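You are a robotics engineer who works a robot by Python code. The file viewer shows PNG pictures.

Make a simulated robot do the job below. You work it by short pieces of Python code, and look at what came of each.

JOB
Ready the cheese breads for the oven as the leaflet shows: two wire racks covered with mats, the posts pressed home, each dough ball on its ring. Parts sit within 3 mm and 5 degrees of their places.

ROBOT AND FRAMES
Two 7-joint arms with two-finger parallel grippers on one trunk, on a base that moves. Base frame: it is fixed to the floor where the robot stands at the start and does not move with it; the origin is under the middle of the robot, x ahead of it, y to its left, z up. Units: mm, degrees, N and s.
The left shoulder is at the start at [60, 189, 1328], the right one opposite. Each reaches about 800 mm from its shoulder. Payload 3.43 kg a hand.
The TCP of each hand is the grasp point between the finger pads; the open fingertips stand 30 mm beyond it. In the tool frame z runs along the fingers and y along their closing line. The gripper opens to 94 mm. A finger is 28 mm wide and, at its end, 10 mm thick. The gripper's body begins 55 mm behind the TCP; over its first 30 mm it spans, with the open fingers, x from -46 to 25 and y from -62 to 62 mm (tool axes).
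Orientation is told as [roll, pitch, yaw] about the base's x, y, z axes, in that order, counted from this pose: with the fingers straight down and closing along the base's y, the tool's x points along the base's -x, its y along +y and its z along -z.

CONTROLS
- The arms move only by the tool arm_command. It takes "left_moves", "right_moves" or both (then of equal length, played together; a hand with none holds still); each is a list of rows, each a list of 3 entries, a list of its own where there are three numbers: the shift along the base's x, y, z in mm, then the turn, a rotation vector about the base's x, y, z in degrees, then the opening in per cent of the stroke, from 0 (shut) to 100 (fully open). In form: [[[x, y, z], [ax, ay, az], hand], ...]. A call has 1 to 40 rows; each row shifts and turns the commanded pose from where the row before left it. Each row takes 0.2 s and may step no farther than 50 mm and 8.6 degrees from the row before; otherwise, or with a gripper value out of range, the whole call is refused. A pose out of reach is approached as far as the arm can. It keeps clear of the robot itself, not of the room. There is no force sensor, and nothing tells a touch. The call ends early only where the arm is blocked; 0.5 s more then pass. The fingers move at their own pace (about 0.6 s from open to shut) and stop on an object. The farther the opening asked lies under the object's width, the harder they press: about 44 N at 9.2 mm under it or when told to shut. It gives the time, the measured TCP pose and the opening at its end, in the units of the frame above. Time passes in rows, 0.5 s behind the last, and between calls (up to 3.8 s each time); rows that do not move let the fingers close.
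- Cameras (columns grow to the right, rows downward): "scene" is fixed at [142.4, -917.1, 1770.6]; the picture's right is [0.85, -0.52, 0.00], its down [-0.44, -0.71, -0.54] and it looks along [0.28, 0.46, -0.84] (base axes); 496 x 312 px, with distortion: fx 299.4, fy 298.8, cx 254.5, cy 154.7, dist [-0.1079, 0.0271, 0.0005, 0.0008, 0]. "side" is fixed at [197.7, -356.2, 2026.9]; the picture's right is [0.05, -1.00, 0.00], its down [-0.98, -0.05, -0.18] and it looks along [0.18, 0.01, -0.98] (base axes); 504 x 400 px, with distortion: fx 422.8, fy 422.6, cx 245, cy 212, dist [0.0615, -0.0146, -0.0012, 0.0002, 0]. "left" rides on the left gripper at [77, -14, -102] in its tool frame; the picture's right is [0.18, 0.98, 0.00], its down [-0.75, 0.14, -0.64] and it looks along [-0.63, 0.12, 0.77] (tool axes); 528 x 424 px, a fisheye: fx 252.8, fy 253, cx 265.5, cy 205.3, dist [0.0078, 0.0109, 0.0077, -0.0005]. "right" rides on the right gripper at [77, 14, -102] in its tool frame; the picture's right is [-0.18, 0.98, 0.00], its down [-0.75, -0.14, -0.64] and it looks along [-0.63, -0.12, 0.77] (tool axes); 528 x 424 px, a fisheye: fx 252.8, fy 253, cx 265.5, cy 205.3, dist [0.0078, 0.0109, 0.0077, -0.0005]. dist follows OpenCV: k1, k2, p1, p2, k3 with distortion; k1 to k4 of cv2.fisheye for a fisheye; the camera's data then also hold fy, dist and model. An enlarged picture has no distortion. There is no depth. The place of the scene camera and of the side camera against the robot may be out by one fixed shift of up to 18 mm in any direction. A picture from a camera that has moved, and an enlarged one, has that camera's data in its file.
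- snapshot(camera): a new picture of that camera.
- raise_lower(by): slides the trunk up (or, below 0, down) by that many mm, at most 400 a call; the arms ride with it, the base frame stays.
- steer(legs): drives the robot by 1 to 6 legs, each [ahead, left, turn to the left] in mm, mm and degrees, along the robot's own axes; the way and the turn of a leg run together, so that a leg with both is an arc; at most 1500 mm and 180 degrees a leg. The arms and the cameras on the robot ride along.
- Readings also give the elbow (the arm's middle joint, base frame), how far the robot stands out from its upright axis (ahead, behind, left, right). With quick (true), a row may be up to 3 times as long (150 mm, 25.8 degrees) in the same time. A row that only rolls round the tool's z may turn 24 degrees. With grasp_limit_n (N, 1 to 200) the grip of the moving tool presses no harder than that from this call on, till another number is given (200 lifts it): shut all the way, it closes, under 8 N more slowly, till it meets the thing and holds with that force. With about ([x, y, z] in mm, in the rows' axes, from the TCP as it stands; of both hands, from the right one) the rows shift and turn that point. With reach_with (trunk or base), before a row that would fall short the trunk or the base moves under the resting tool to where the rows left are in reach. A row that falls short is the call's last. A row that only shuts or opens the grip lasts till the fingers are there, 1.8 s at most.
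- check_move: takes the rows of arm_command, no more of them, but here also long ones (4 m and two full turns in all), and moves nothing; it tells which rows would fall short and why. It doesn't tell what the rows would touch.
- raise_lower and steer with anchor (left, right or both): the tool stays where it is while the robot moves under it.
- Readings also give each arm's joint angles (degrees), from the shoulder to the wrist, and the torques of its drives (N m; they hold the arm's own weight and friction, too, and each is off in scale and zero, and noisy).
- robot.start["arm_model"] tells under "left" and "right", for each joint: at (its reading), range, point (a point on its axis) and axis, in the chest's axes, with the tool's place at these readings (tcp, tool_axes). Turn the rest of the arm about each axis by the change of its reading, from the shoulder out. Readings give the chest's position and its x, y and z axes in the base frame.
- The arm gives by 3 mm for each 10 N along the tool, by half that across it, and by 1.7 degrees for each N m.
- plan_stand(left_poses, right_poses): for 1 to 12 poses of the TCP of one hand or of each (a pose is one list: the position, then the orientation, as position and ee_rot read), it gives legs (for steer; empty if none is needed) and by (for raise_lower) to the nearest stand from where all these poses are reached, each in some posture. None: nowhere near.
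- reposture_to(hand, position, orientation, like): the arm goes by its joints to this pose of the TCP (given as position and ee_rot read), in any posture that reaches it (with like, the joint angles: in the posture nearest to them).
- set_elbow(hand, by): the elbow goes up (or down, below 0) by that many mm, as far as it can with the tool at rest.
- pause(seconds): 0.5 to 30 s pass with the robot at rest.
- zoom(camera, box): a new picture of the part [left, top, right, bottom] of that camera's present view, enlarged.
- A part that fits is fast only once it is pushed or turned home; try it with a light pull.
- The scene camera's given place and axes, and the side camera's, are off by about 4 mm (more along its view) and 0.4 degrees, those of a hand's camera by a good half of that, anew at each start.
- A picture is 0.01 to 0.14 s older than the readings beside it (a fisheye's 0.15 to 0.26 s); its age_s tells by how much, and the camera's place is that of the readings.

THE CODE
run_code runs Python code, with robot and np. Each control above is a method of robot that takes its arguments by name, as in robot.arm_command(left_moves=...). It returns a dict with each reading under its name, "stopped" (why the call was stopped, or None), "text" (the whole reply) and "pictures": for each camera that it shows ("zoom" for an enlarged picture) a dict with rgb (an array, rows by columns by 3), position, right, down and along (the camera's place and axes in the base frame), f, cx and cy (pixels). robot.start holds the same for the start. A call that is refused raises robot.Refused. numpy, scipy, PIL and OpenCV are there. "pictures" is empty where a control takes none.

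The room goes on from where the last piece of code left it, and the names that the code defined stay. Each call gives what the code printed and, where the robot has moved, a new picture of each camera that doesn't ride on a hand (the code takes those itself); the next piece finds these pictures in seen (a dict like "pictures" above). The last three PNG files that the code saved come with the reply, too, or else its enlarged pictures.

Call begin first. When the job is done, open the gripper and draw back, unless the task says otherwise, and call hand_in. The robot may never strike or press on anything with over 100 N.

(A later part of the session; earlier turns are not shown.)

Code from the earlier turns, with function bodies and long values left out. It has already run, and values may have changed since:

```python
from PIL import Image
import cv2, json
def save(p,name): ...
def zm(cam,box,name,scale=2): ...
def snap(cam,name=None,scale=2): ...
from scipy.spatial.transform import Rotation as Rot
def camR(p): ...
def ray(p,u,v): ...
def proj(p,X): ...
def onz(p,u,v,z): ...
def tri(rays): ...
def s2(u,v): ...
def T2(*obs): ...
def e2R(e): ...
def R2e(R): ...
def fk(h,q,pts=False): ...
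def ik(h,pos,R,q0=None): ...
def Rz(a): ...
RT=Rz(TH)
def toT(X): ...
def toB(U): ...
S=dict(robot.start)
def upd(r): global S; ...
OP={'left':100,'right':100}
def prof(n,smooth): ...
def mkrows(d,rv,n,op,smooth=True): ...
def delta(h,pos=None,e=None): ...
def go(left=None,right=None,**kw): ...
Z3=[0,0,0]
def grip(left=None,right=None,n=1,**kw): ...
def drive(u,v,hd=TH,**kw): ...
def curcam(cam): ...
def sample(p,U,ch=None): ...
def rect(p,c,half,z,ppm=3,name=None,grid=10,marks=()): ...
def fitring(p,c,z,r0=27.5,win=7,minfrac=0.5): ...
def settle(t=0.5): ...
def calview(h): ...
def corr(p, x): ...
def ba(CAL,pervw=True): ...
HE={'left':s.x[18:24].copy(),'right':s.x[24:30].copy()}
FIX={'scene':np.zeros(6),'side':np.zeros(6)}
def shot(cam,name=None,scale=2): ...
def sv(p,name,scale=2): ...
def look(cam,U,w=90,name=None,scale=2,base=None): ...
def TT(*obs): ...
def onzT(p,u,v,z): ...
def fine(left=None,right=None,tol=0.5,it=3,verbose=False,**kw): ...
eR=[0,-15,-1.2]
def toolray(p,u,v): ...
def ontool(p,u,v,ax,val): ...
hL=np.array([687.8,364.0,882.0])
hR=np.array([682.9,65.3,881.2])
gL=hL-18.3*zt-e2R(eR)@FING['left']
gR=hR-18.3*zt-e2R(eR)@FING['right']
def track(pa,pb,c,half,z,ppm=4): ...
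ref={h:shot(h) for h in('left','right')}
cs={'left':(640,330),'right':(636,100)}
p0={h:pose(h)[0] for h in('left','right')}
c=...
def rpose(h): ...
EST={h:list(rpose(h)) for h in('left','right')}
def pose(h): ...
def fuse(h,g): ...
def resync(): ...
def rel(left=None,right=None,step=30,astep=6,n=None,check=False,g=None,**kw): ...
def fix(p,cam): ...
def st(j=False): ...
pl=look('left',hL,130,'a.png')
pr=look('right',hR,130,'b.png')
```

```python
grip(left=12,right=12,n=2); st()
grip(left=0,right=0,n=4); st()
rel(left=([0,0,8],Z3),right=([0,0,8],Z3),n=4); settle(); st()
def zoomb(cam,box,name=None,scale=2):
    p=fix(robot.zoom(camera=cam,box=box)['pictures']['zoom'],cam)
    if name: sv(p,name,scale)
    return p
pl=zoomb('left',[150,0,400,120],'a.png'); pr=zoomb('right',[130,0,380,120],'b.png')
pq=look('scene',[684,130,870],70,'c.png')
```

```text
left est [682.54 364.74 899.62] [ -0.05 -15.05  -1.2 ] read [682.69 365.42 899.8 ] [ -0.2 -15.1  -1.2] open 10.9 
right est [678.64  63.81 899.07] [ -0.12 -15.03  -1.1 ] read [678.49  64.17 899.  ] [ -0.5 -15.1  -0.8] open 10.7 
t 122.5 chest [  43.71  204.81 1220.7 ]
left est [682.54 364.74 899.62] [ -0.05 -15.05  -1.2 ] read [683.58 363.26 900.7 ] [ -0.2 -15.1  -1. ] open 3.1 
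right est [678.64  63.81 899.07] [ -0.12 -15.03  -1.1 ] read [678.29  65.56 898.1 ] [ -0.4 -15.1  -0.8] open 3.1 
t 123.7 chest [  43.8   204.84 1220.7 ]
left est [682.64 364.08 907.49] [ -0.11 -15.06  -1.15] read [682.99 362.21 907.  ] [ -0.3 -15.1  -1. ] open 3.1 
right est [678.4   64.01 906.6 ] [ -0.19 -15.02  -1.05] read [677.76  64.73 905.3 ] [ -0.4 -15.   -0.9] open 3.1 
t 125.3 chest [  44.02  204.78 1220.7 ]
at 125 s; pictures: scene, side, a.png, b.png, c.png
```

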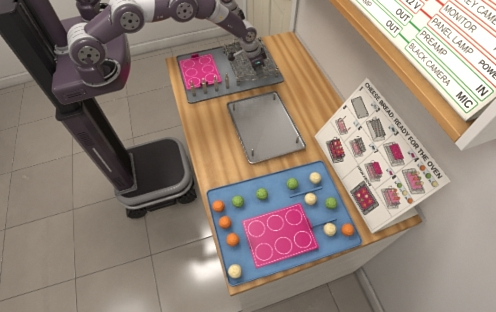

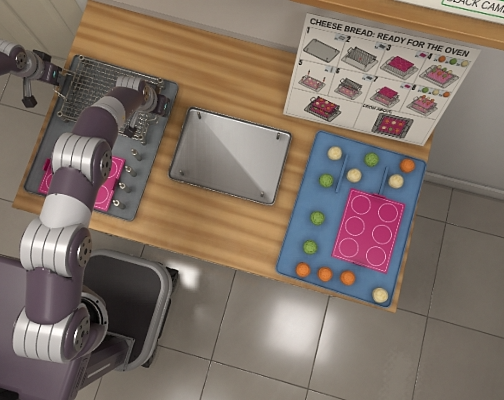

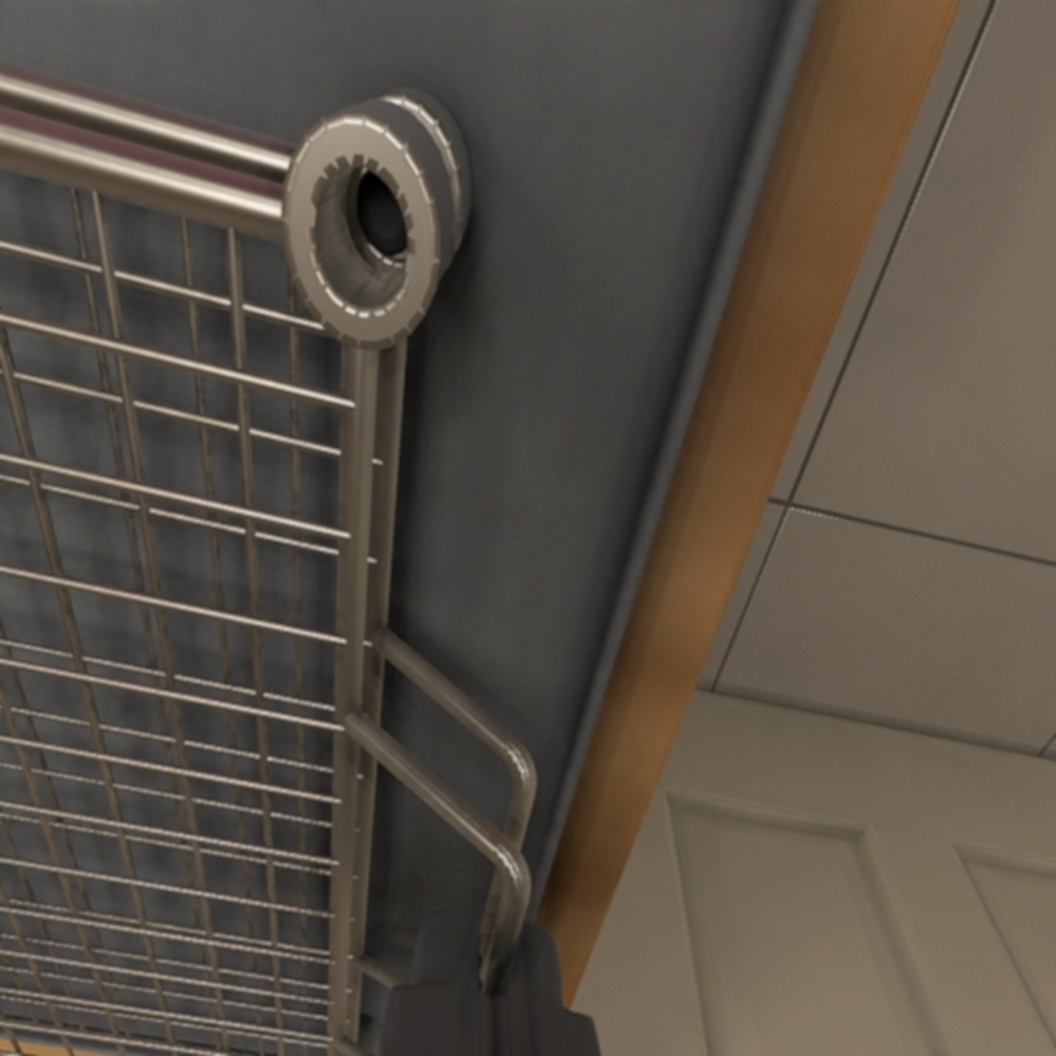

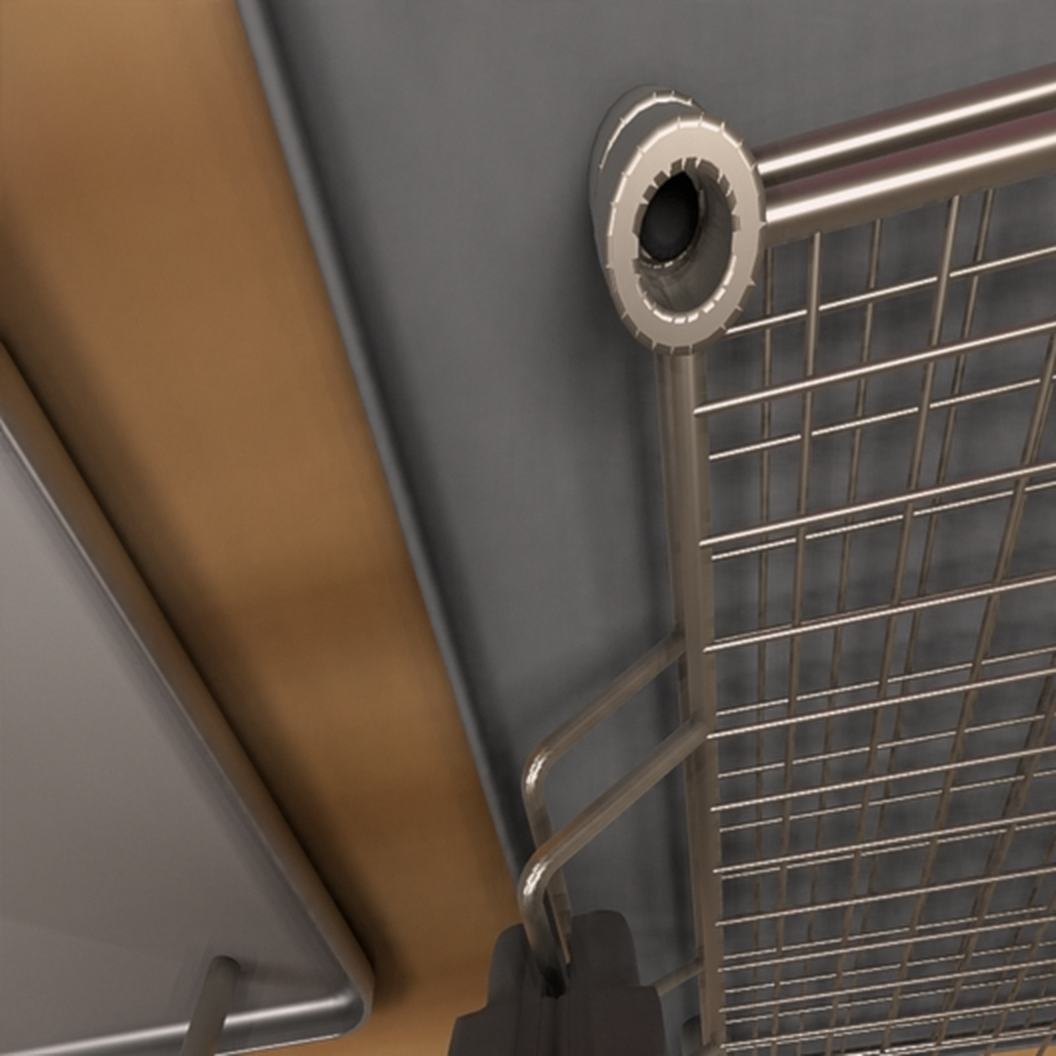

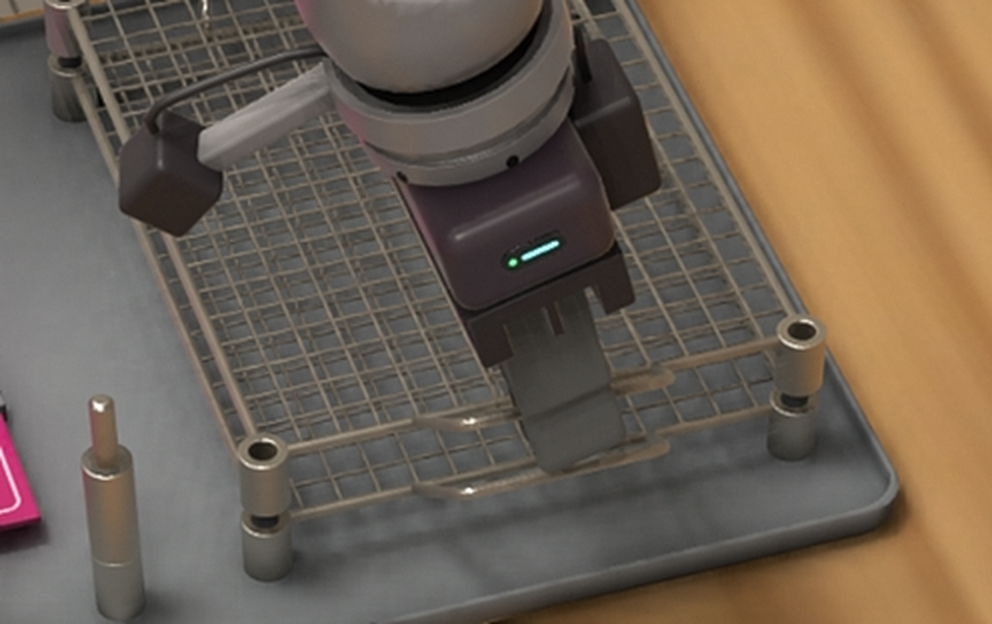

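```python
E0={h:pose(h)[0] for h in EST}
rel(left=([0,-1.3,0],Z3),right=([0,1.0,0],Z3),g=0)
EST['left'][0]=E0['left']+[0.3,-1.0,-0.2]; EST['right'][0]=E0['right']+[-0.2,0.9,-0.5]
st()
def both(d=Z3,rv=Z3,c=None,step=15,astep=4,n=None,g=None,check=False,**kw):
    d=np.array(d,float); rv=np.array(rv,float); P={h:pose(h)[0] for h in EST}
    if c is None: c=(P['left']+P['right'])/2
    c=np.array(c,float)
    if n is None: n=max(2,int(np.ceil(max(np.linalg.norm(d)/step,np.linalg.norm(rv)/astep))))
    n=min(n,39); s=np.r_[0,np.cumsum(prof(n,True))]; args={}; end={}
    for h in EST:
        pts=[c+d*t+Rot.from_rotvec(np.radians(rv*t)).apply(P[h]-c) for t in s]; end[h]=pts[-1]
        args[h+'_moves']=[[list(map(float,toB(pts[i+1]-pts[i]))),list(map(float,toB(rv*(s[i+1]-s[i])))),float(OP[h])] for i in range(n)]+[[Z3,Z3,float(OP[h])]]
    if check:
        r=robot.check_move(**args); print(r['text']); return r
    r=upd(robot.arm_command(**args,**kw))
    for h in EST:
        EST[h][0]=end[h]; EST[h][1]=Rot.from_rotvec(np.radians(rv)).as_matrix()@EST[h][1]
        gg=g if g is not None else (0.25 if np.linalg.norm(d)<15 else 0.5)
        if gg>0: fuse(h,gg)
    return r
def chestT():
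    ax=np.array(S['chest axes']); return toT(S['chest position']), np.degrees(np.arctan2(ax[0][1],ax[0][0]))
def drive(u,v,hd=None,**kw):
    c0,h0=chestT(); legs=[]; h=h0
    if hd is not None and abs(hd-h0)>0.5: legs.append([0,0,float(hd-h0)]); h=hd
    dl=Rz(h).T@toB([u-c0[0],v-c0[1],0]); legs.append([float(dl[0]),float(dl[1]),0])
    r=upd(robot.steer(legs=legs,**kw)); settle(); c1,h1=chestT()
    for k in EST:
        if kw.get('anchor') in(k,'both'): fuse(k,0.7); continue
        EST[k][0]=c1+Rz(h1-h0)@(EST[k][0]-c0); EST[k][1]=Rz(h1-h0)@EST[k][1]; fuse(k,0.5)
    return r
both([0,0,70]); st()
both([-58,0,0],[0,0,1.2]); st()
drive(43,-161); st(True)
pl=zoomb('left',[150,0,400,120],'a.png'); pr=zoomb('right',[130,0,380,120],'b.png')
```

```text
left est [682.94 363.08 907.29] [ -0.11 -15.06  -1.15] read [682.54 362.42 906.8 ] [ -0.2 -15.1  -1. ] open 3.1 
right est [678.2   64.91 906.1 ] [ -0.19 -15.02  -1.05] read [677.69  65.02 904.8 ] [ -0.4 -15.   -0.9] open 3.1 
t 126.0 chest [  44.    204.88 1220.7 ]
left est [682.64 362.93 977.39] [ -0.01 -15.08  -1.08] read [682.35 362.79 977.5 ] [  0.1 -15.1  -1. ] open 3.1 
right est [678.59  65.52 976.1 ] [ -0.35 -15.01  -0.88] read [678.98  66.13 976.1 ] [ -0.5 -15.   -0.7] open 3.1 
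t 128.3 chest [  43.8   204.84 1220.7 ]
left est [622.18 362.87 977.85] [  0.15 -15.09  -0.14] read [622.84 362.81 978.3 ] [  0.3 -15.1  -0.4] open 3.1 
right est [623.12  65.14 976.4 ] [ -0.22 -15.01   0.16] read [622.54  64.78 976.7 ] [ -0.1 -15.   -0. ] open 3.1 
t 129.8 chest [  43.71  204.81 1220.6 ]
left est [620.92 -11.46 978.32] [  0.12 -15.15  -0.34] read [620.37 -11.4  978.5 ] [  0.1 -15.2  -0.4] open 3.1 ('q', [-3.9, 50.9, 7.8, 84.5, -3.0, 21.6, 6.2])
right est [ 621.37 -309.74  976.6 ] [ -0.31 -15.05   0.16] read [ 621.07 -310.23  976.5 ] [ -0.4 -15.1   0.3] open 3.1 ('q', [-6.0, 43.0, 25.7, 71.7, -4.4, 24.4, 9.7])
t 132.8 chest [  42.61 -168.16 1220.9 ]
at 133 s; pictures: scene, side, a.png, b.png
```

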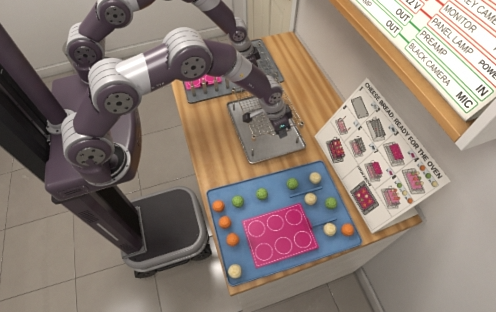

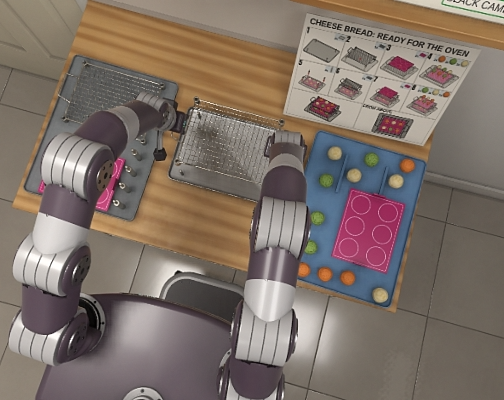

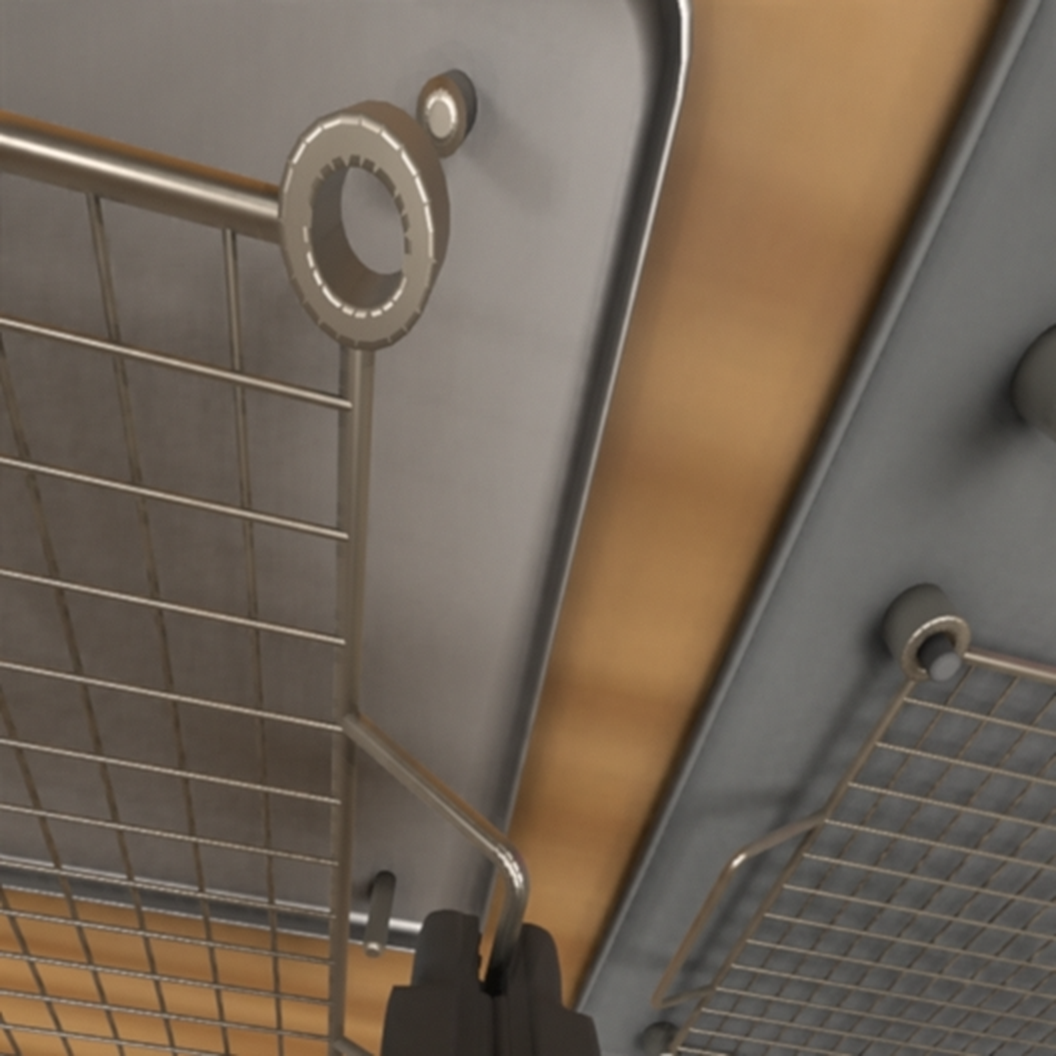

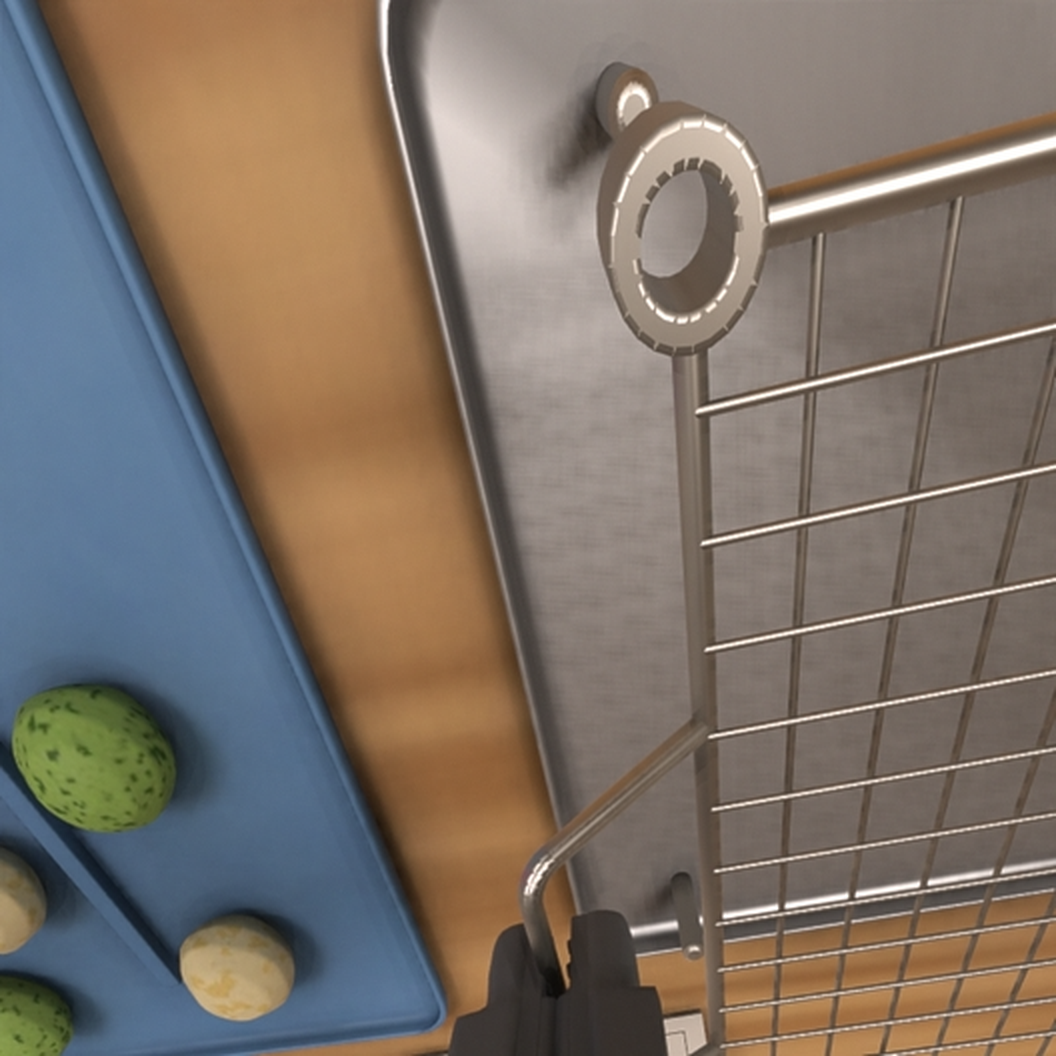

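```python
zl=pose('left')[0][2]-36.0; zr=pose('right')[0][2]-35.3
sL=onzT(pl,359,232,zl); sR=onzT(pr,687,236,zr)
pL=onzT(pl,439,116,860); pR=onzT(pr,634,106,860)
print(sL,pL,pL-sL); print(sR,pR,pR-sR)
print('far pins',onzT(pl,373,948,860),onzT(pr,694,951,860))
plh,prh=pl,pr
dL=(pL-sL)[:2]; dR=(pR-sR)[:2]
yaw=-np.degrees((dL[0]-dR[0])/240); d=(dL+dR)/2; print(d,yaw)
both([d[0],d[1],870+20-(zl+zr)/2],[0,0,yaw],c=(sL+sR)/2,step=10); settle(); st()
pl=zoomb('left',[150,0,400,120],'a.png'); pr=zoomb('right',[130,0,380,120],'b.png')
pq=look('scene',[620,-280,865],60,'c.png')
```

```text
[536.82 -40.09 942.32] [532.53 -38.78 860.  ] [ -4.3    1.31 -82.32]
[ 535.38 -279.89  941.3 ] [ 530.69 -277.61  860.  ] [ -4.68   2.28 -81.3 ]
far pins [713.1  -38.37 860.  ] [ 712.57 -278.2   860.  ]
[-4.49  1.79] -0.0919417205167239
left est [616.88  -9.68 926.16] [  0.16 -15.17  -0.42] read [617.19  -9.54 925.8 ] [  0.2 -15.2  -0.4] open 3.1 
right est [ 616.6  -308.23  924.59] [ -0.36 -15.08   0.08] read [ 616.85 -308.3   924.4 ] [ -0.4 -15.1   0.1] open 3.1 
t 135.0 chest [  42.75 -168.34 1220.9 ]
at 135 s; pictures: scene, side, a.png, b.png, c.png
```

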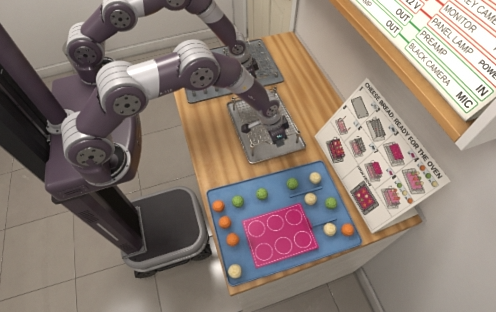

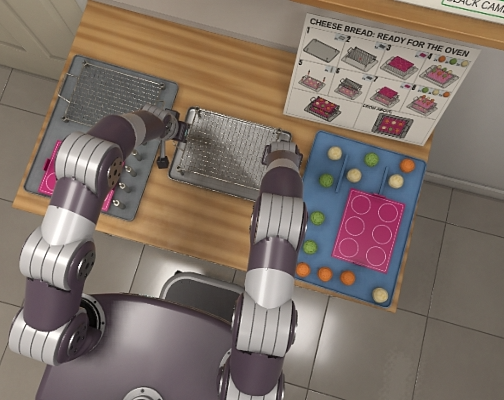

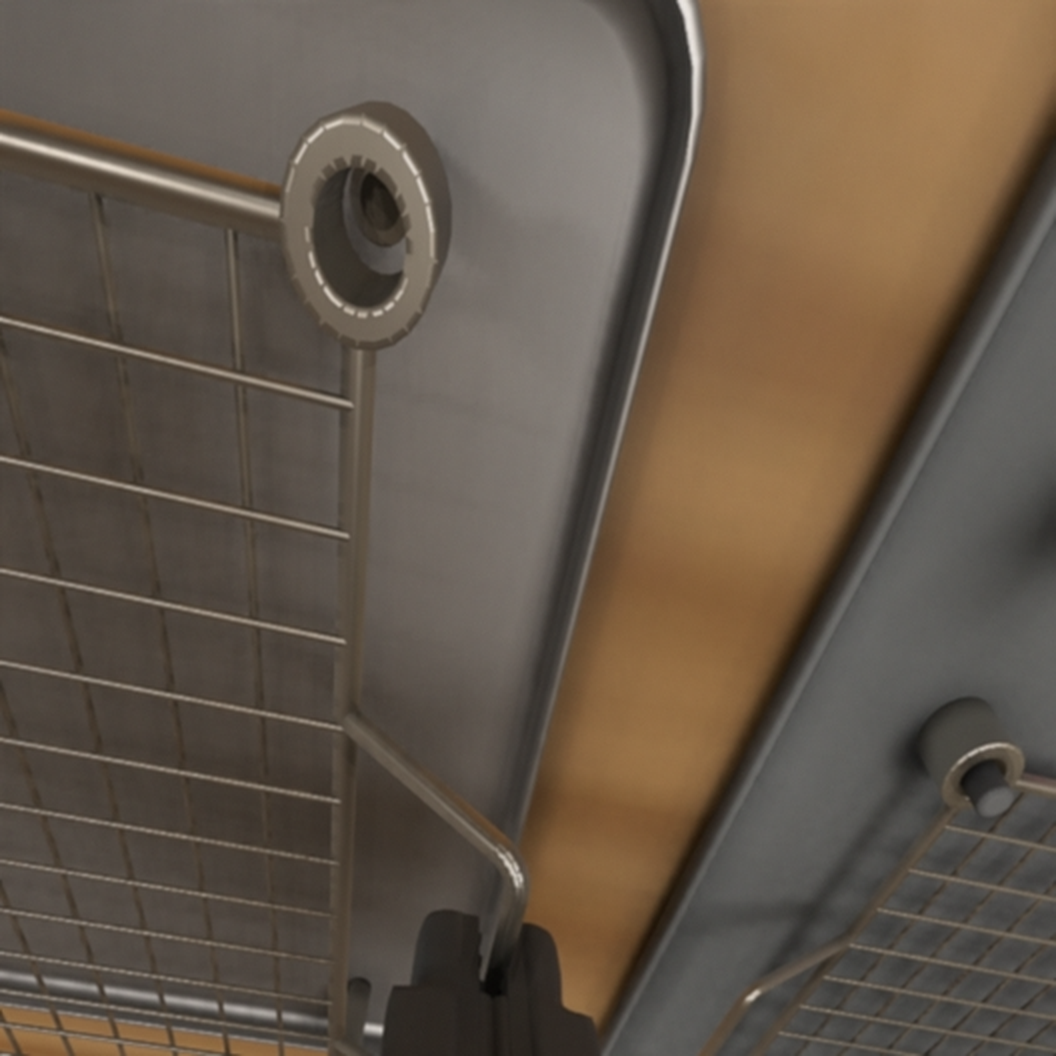

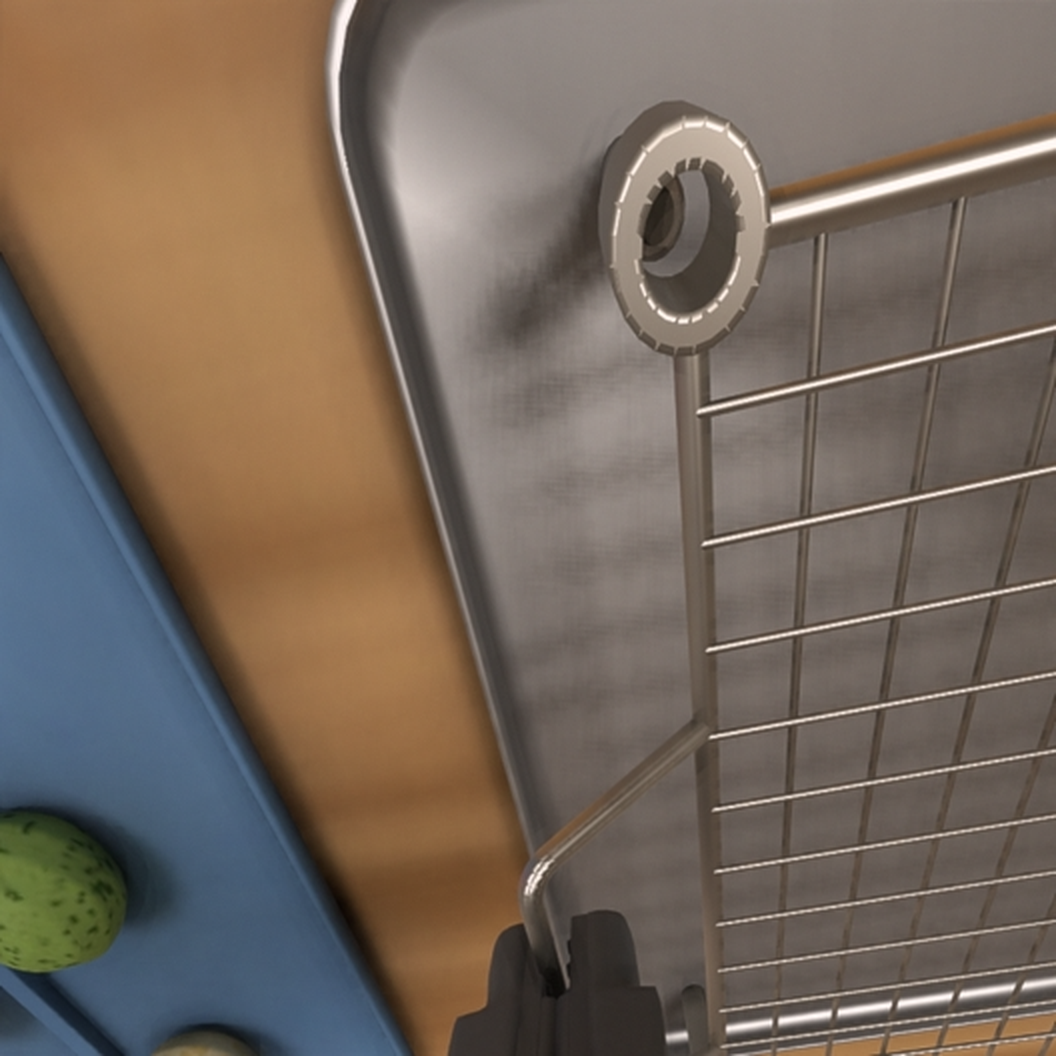

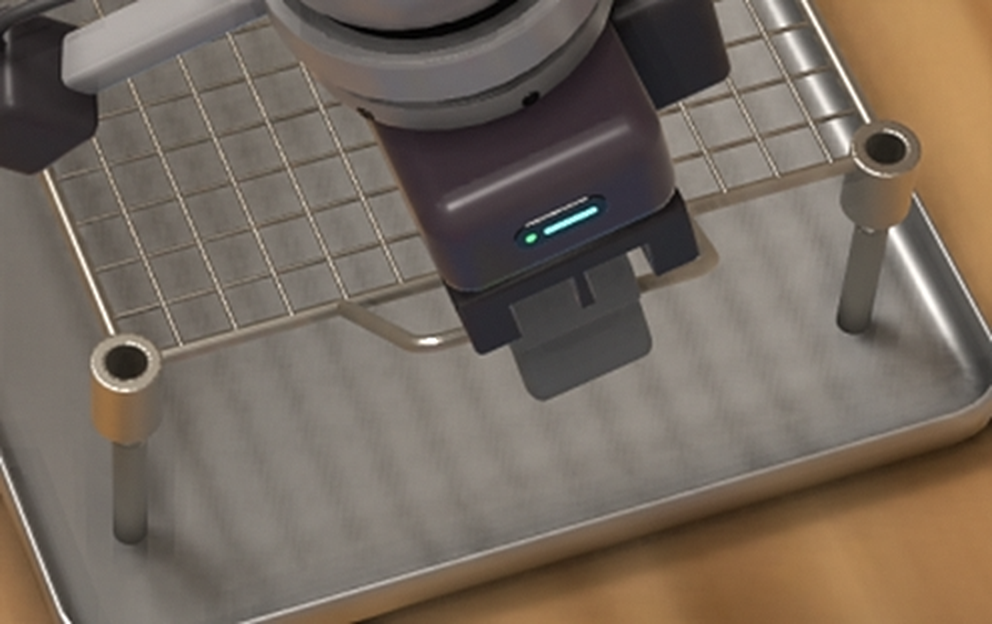

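```python
def lookb(cam,U,w=60,name=None,scale=2):
    b=shot(cam); u,v=proj(b,toB(U))[0]; H,W=b['rgb'].shape[:2]
    l=int(round(min(max(u-w/2,0),W-w)))
    hh=max(4,min(w/2,v,H-v)); vc=min(max(v,hh),H-hh)
    return zoomb(cam,[l,int(round(vc-hh)),l+w,int(round(vc+hh))],name,scale)
def side2(ims,name):
    H=max(i.shape[0] for i in ims)
    Image.fromarray(np.hstack([np.pad(i,((0,H-i.shape[0]),(0,4),(0,0))) for i in ims])).save(name)
def rackview(zs,zp,UL,UR,name='a.png'):
    out=[];P=[]
    for h,U in(('left',UL),('right',UR)):
        p=lookb(h,[U[0],U[1],zs[h]],70); P.append(p)
        out.append([rect(p,U,11,zs[h],ppm=22,grid=2,marks=[(U[0],U[1],8),(U[0],U[1],5.2)]),rect(p,U,11,zp,ppm=22,grid=2,marks=[(U[0],U[1],4),(U[0],U[1],0)])])
    Image.fromarray(np.vstack([np.hstack([o[0] for o in out]),np.hstack([o[1] for o in out])])).save(name); return P
zs={'left':pose('left')[0][2]-36.0,'right':pose('right')[0][2]-35.3}
sL=onzT(pl,360,232,zs['left']); sR=onzT(pr,689,236,zs['right']); print(sL,sR)
P=rackview(zs,860,sL,sR)
```

```text
[531.29 -38.4  890.16] [ 530.17 -278.97  889.29]
at 135 s; pictures: a.png
```

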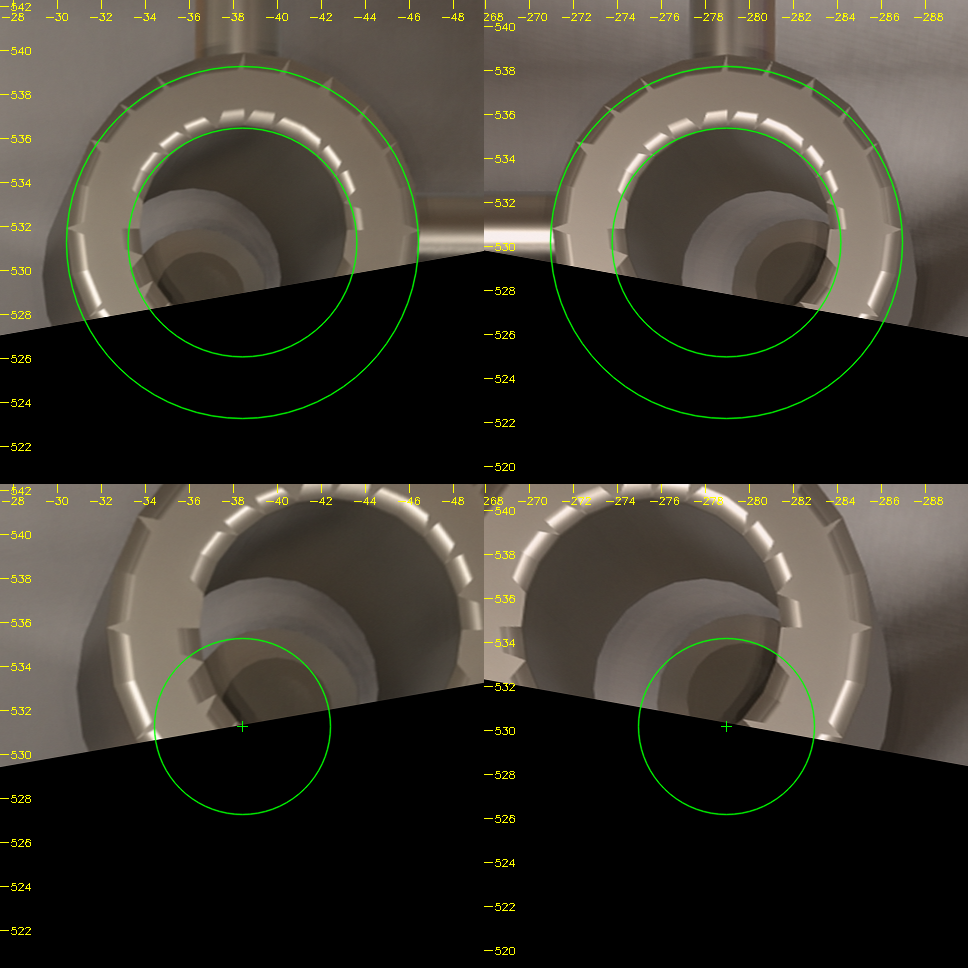

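```python
def rackview(zs,zp,UL,UR,name='a.png',boxes=([175,0,295,40],[235,0,355,40])):
    out=[];P=[]
    for h,U,b in(('left',UL,boxes[0]),('right',UR,boxes[1])):
        p=zoomb(h,b); P.append(p)
        out.append([rect(p,U,11,zs[h],ppm=22,grid=2,marks=[(U[0],U[1],8),(U[0],U[1],5.2)]),rect(p,U,11,zp,ppm=22,grid=2,marks=[(U[0],U[1],4),(U[0],U[1],0)])])
    Image.fromarray(np.vstack([np.hstack([o[0] for o in out]),np.hstack([o[1] for o in out])])).save(name); return P
P=rackview(zs,860,sL,sR)
print(onzT(pl,381,203,860),onzT(pr,655,218,860))
```

```text
[532.12 -39.87 860.  ] [ 531.73 -279.51  860.  ]
at 135 s; pictures: a.png
```

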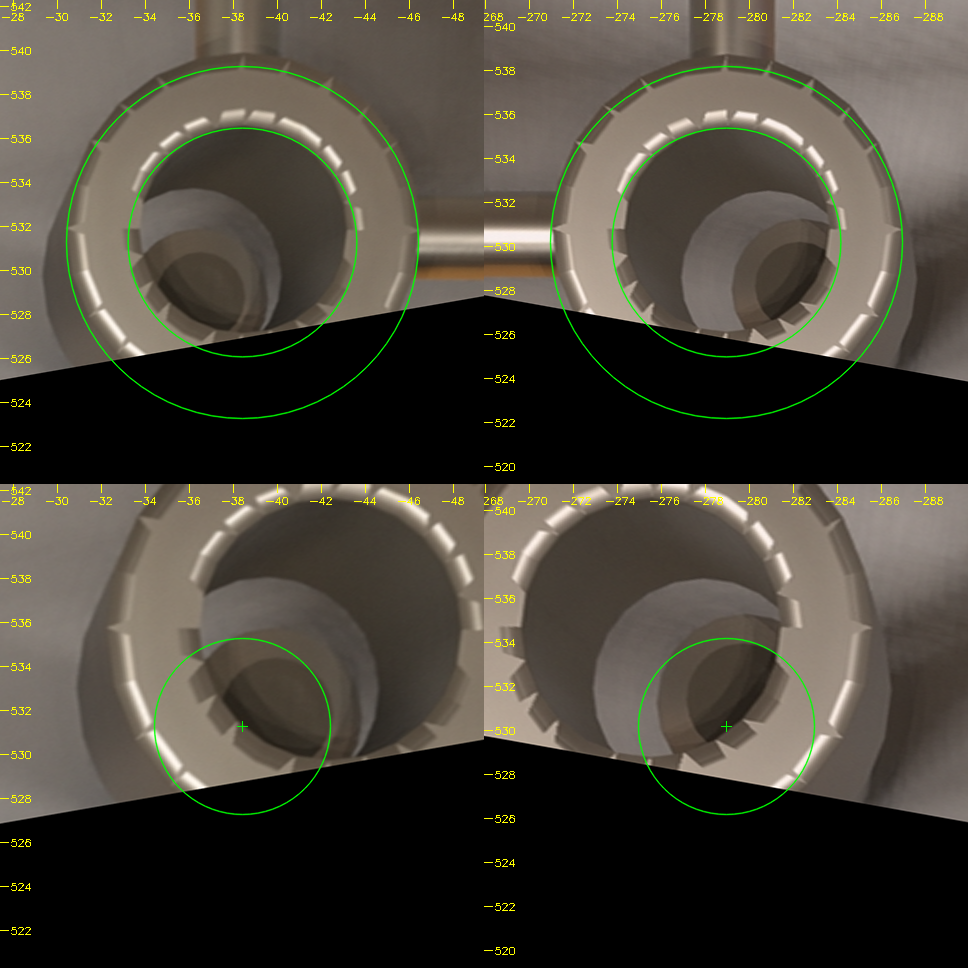

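```python
SL={'left':np.array([531.8,-38.4,zs['left']]),'right':np.array([530.7,-279.0,zs['right']])}
SLT={h:pose(h)[1].T@(SL[h]-pose(h)[0]) for h in SL}
def sleeves(): return {h:pose(h)[0]+pose(h)[1]@SLT[h] for h in SLT}
both([0.4,-1.1,-7.5],[0,0,0.14],c=(SL['left']+SL['right'])/2,n=4); settle(); st()
s_=sleeves(); print(s_)
P=rackview({h:s_[h][2] for h in s_},860,s_['left'],s_['right'],boxes=([150,0,400,120],[130,0,380,120]))
pq=look('scene',[620,-280,865],60,'c.png')
```

```text
left est [616.96 -10.66 918.52] [  0.17 -15.13  -0.36] read [617.42 -11.03 918.3 ] [  0.2 -15.1  -0.6] open 3.1 
right est [ 617.11 -308.91  916.6 ] [ -0.37 -15.06   0.17] read [ 616.46 -308.38  915.2 ] [ -0.4 -15.1   0. ] open 3.1 
t 136.8 chest [  42.65 -168.36 1220.9 ]
{'left': array([531.88, -39.46, 882.58]), 'right': array([ 531.16, -279.82,  881.32])}
at 137 s; pictures: scene, side, a.png, c.png
```

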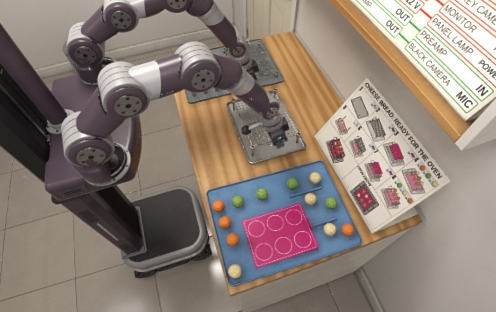

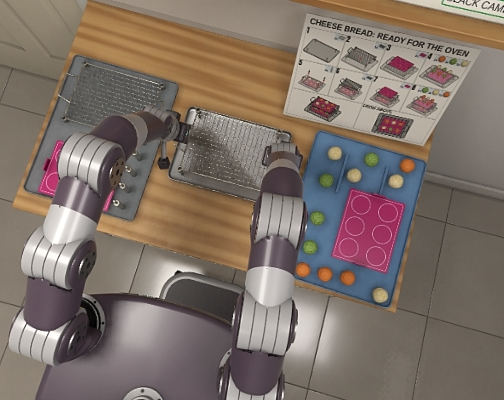

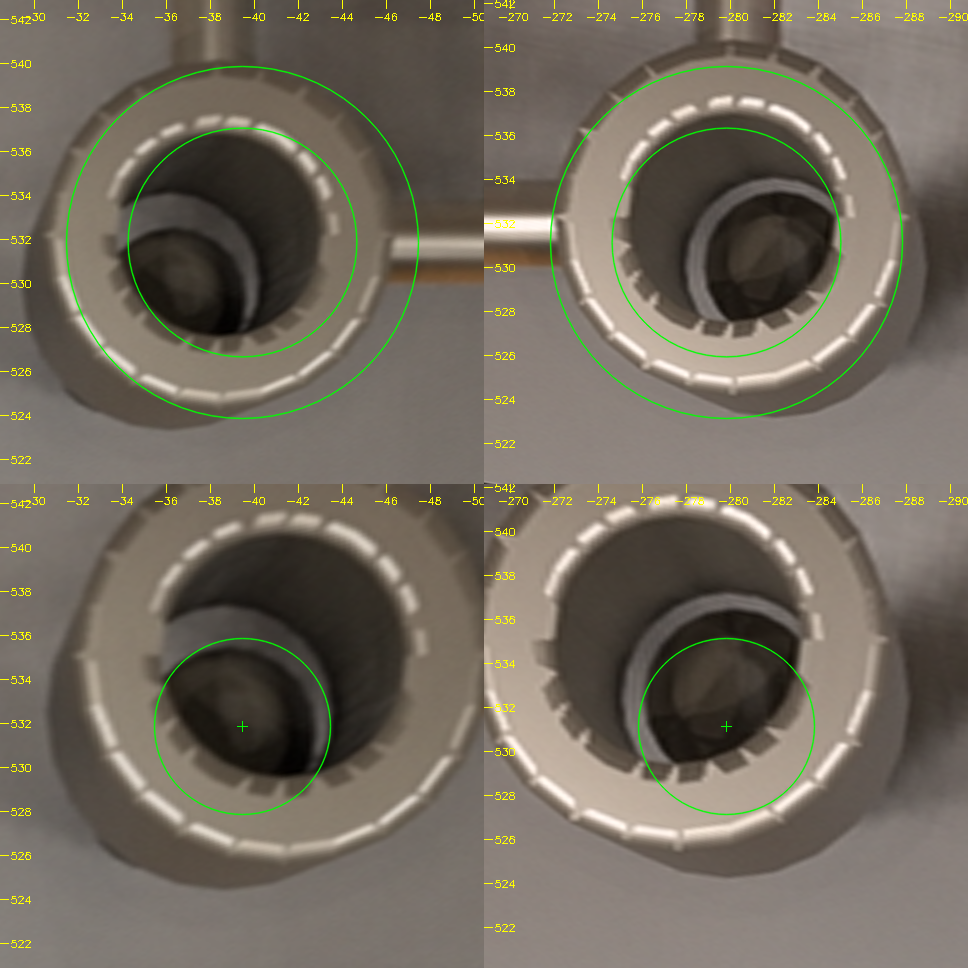

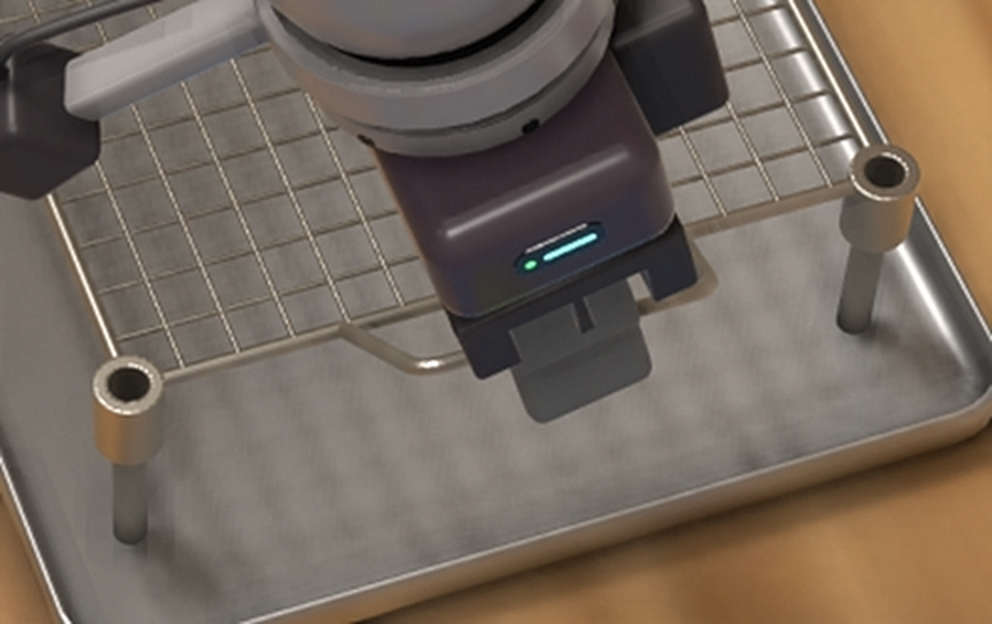

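```python
both([0,0,-4],[0,0,0.1],c=s_['right'],n=4,g=0); st(); print(S['left_joint torques'],S['right_joint torques'])
both([0,0,-6],n=5,g=0); settle(); st(); print(S['left_joint torques'],S['right_joint torques'])
s_=sleeves()
P=rackview({h:s_[h][2] for h in s_},860,s_['left'],s_['right'],boxes=([150,0,400,120],[130,0,380,120]))
pq=look('scene',[620,-200,865],90,'c.png')
```

```text
left est [616.49 -10.51 914.52] [  0.17 -15.13  -0.26] read [617.   -11.43 915.2 ] [  0.2 -15.1  -0.5] open 3.1 
right est [ 617.16 -308.76  912.6 ] [ -0.37 -15.06   0.27] read [ 617.03 -308.67  912.6 ] [ -0.3 -15.2   0.1] open 3.1 
t 137.9 chest [  42.53 -168.28 1220.8 ]
[-1.16, -19.19, -8.41, -3.66, -0.08, -0.55, -0.26] [-0.75, -14.28, -12.65, -3.12, -0.32, -0.58, -0.23]
left est [616.49 -10.51 908.52] [  0.17 -15.13  -0.26] read [617.71 -11.88 909.1 ] [  0.1 -15.   -0.5] open 3.1 
right est [ 617.16 -308.76  906.6 ] [ -0.37 -15.06   0.27] read [ 617.41 -308.99  905.6 ] [ -0.3 -15.2   0.2] open 3.1 
t 139.7 chest [  42.57 -168.48 1220.9 ]
[0.46, -20.1, -8.72, -3.98, -0.55, -0.72, -0.16] [0.16, -14.69, -12.47, -2.81, -0.25, -0.4, -0.33]
at 140 s; pictures: scene, side, a.png, c.png
```

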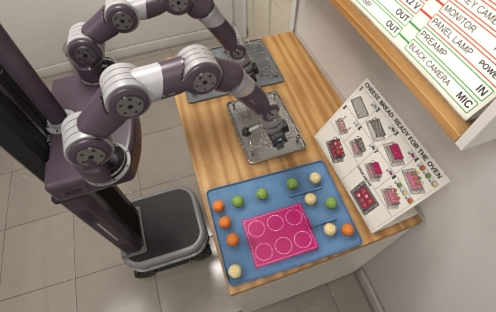

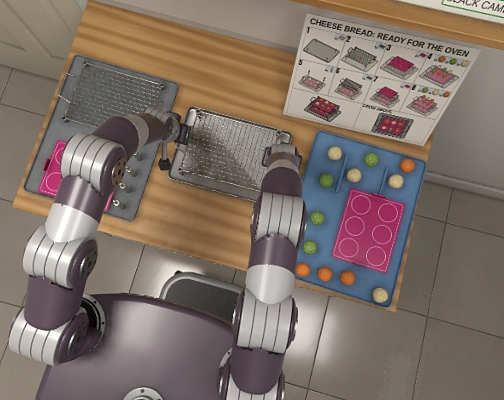

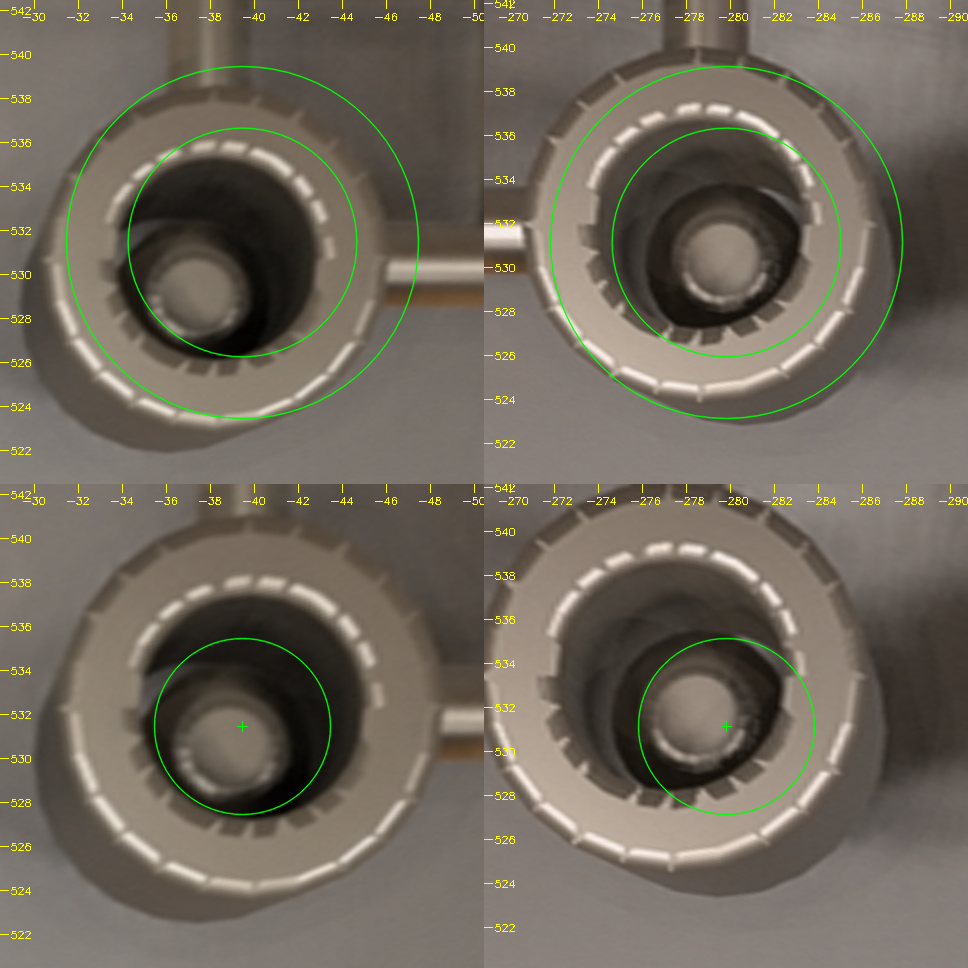

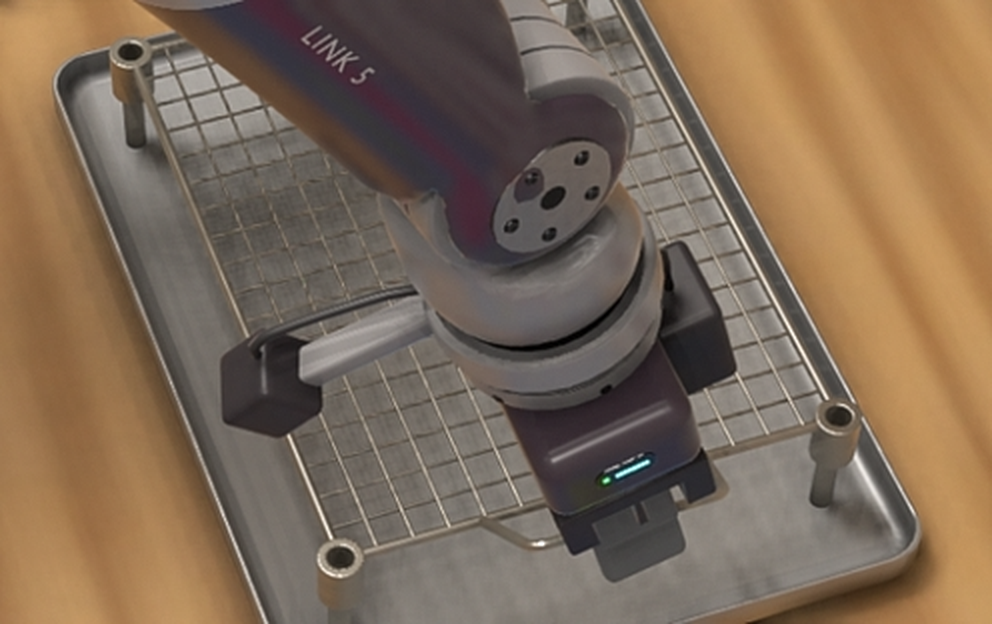

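```python
def lag(): return {h:np.round(rpose(h)[0]-pose(h)[0],1) for h in EST}
def tq(): return [S[h+'_joint torques'][1:4] for h in('left','right')]
for dz in [-12,-10,-4,-2,-2,-2]:
    both([0,0,dz],step=3,g=0); l=lag(); print(dz,{h:round(sleeves()[h][2],1) for h in EST},l,tq())
    if min(l['left'][2],l['right'][2])>1.5 or max(l['left'][2],l['right'][2])>3: break
settle()
pl=zoomb('left',[150,0,400,120],'a.png'); pr=zoomb('right',[130,0,380,120],'b.png')
pq=look('scene',[620,-200,845],90,'c.png')
```

```text
-12 {'left': np.float64(860.6), 'right': np.float64(859.3)} {'left': array([ 0.6, -0.2, -0.8]), 'right': array([0.1, 0.5, 0.4])} [[-19.85, -8.04, -3.26], [-15.16, -12.35, -2.91]]
-10 {'left': np.float64(850.6), 'right': np.float64(849.3)} {'left': array([ 0.2,  0.1, -0.2]), 'right': array([-0.4, -1. ,  0.3])} [[-19.93, -8.3, -3.29], [-15.28, -11.85, -2.57]]
-4 {'left': np.float64(846.6), 'right': np.float64(845.3)} {'left': array([ 1. , -0.1, -0.1]), 'right': array([-0.5, -0.3, -1.1])} [[-20.26, -8.18, -3.27], [-15.46, -11.61, -2.73]]
-2 {'left': np.float64(844.6), 'right': np.float64(843.3)} {'left': array([ 1.6, -0.7,  1.4]), 'right': array([ 0.1,  1.2, -0.9])} [[-19.39, -8.36, -3.57], [-14.76, -11.96, -2.76]]
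-2 {'left': np.float64(842.6), 'right': np.float64(841.3)} {'left': array([2.1, 0.3, 0.7]), 'right': array([0.2, 1.6, 1.1])} [[-18.22, -7.09, -2.4], [-12.41, -10.02, -2.21]]
-2 {'left': np.float64(840.6), 'right': np.float64(839.3)} {'left': array([2.2, 0.3, 2.7]), 'right': array([0.3, 1.5, 3. ])} [[-15.32, -5.36, -1.75], [-11.53, -8.35, -1.57]]
at 146 s; pictures: scene, side, a.png, b.png, c.png
```

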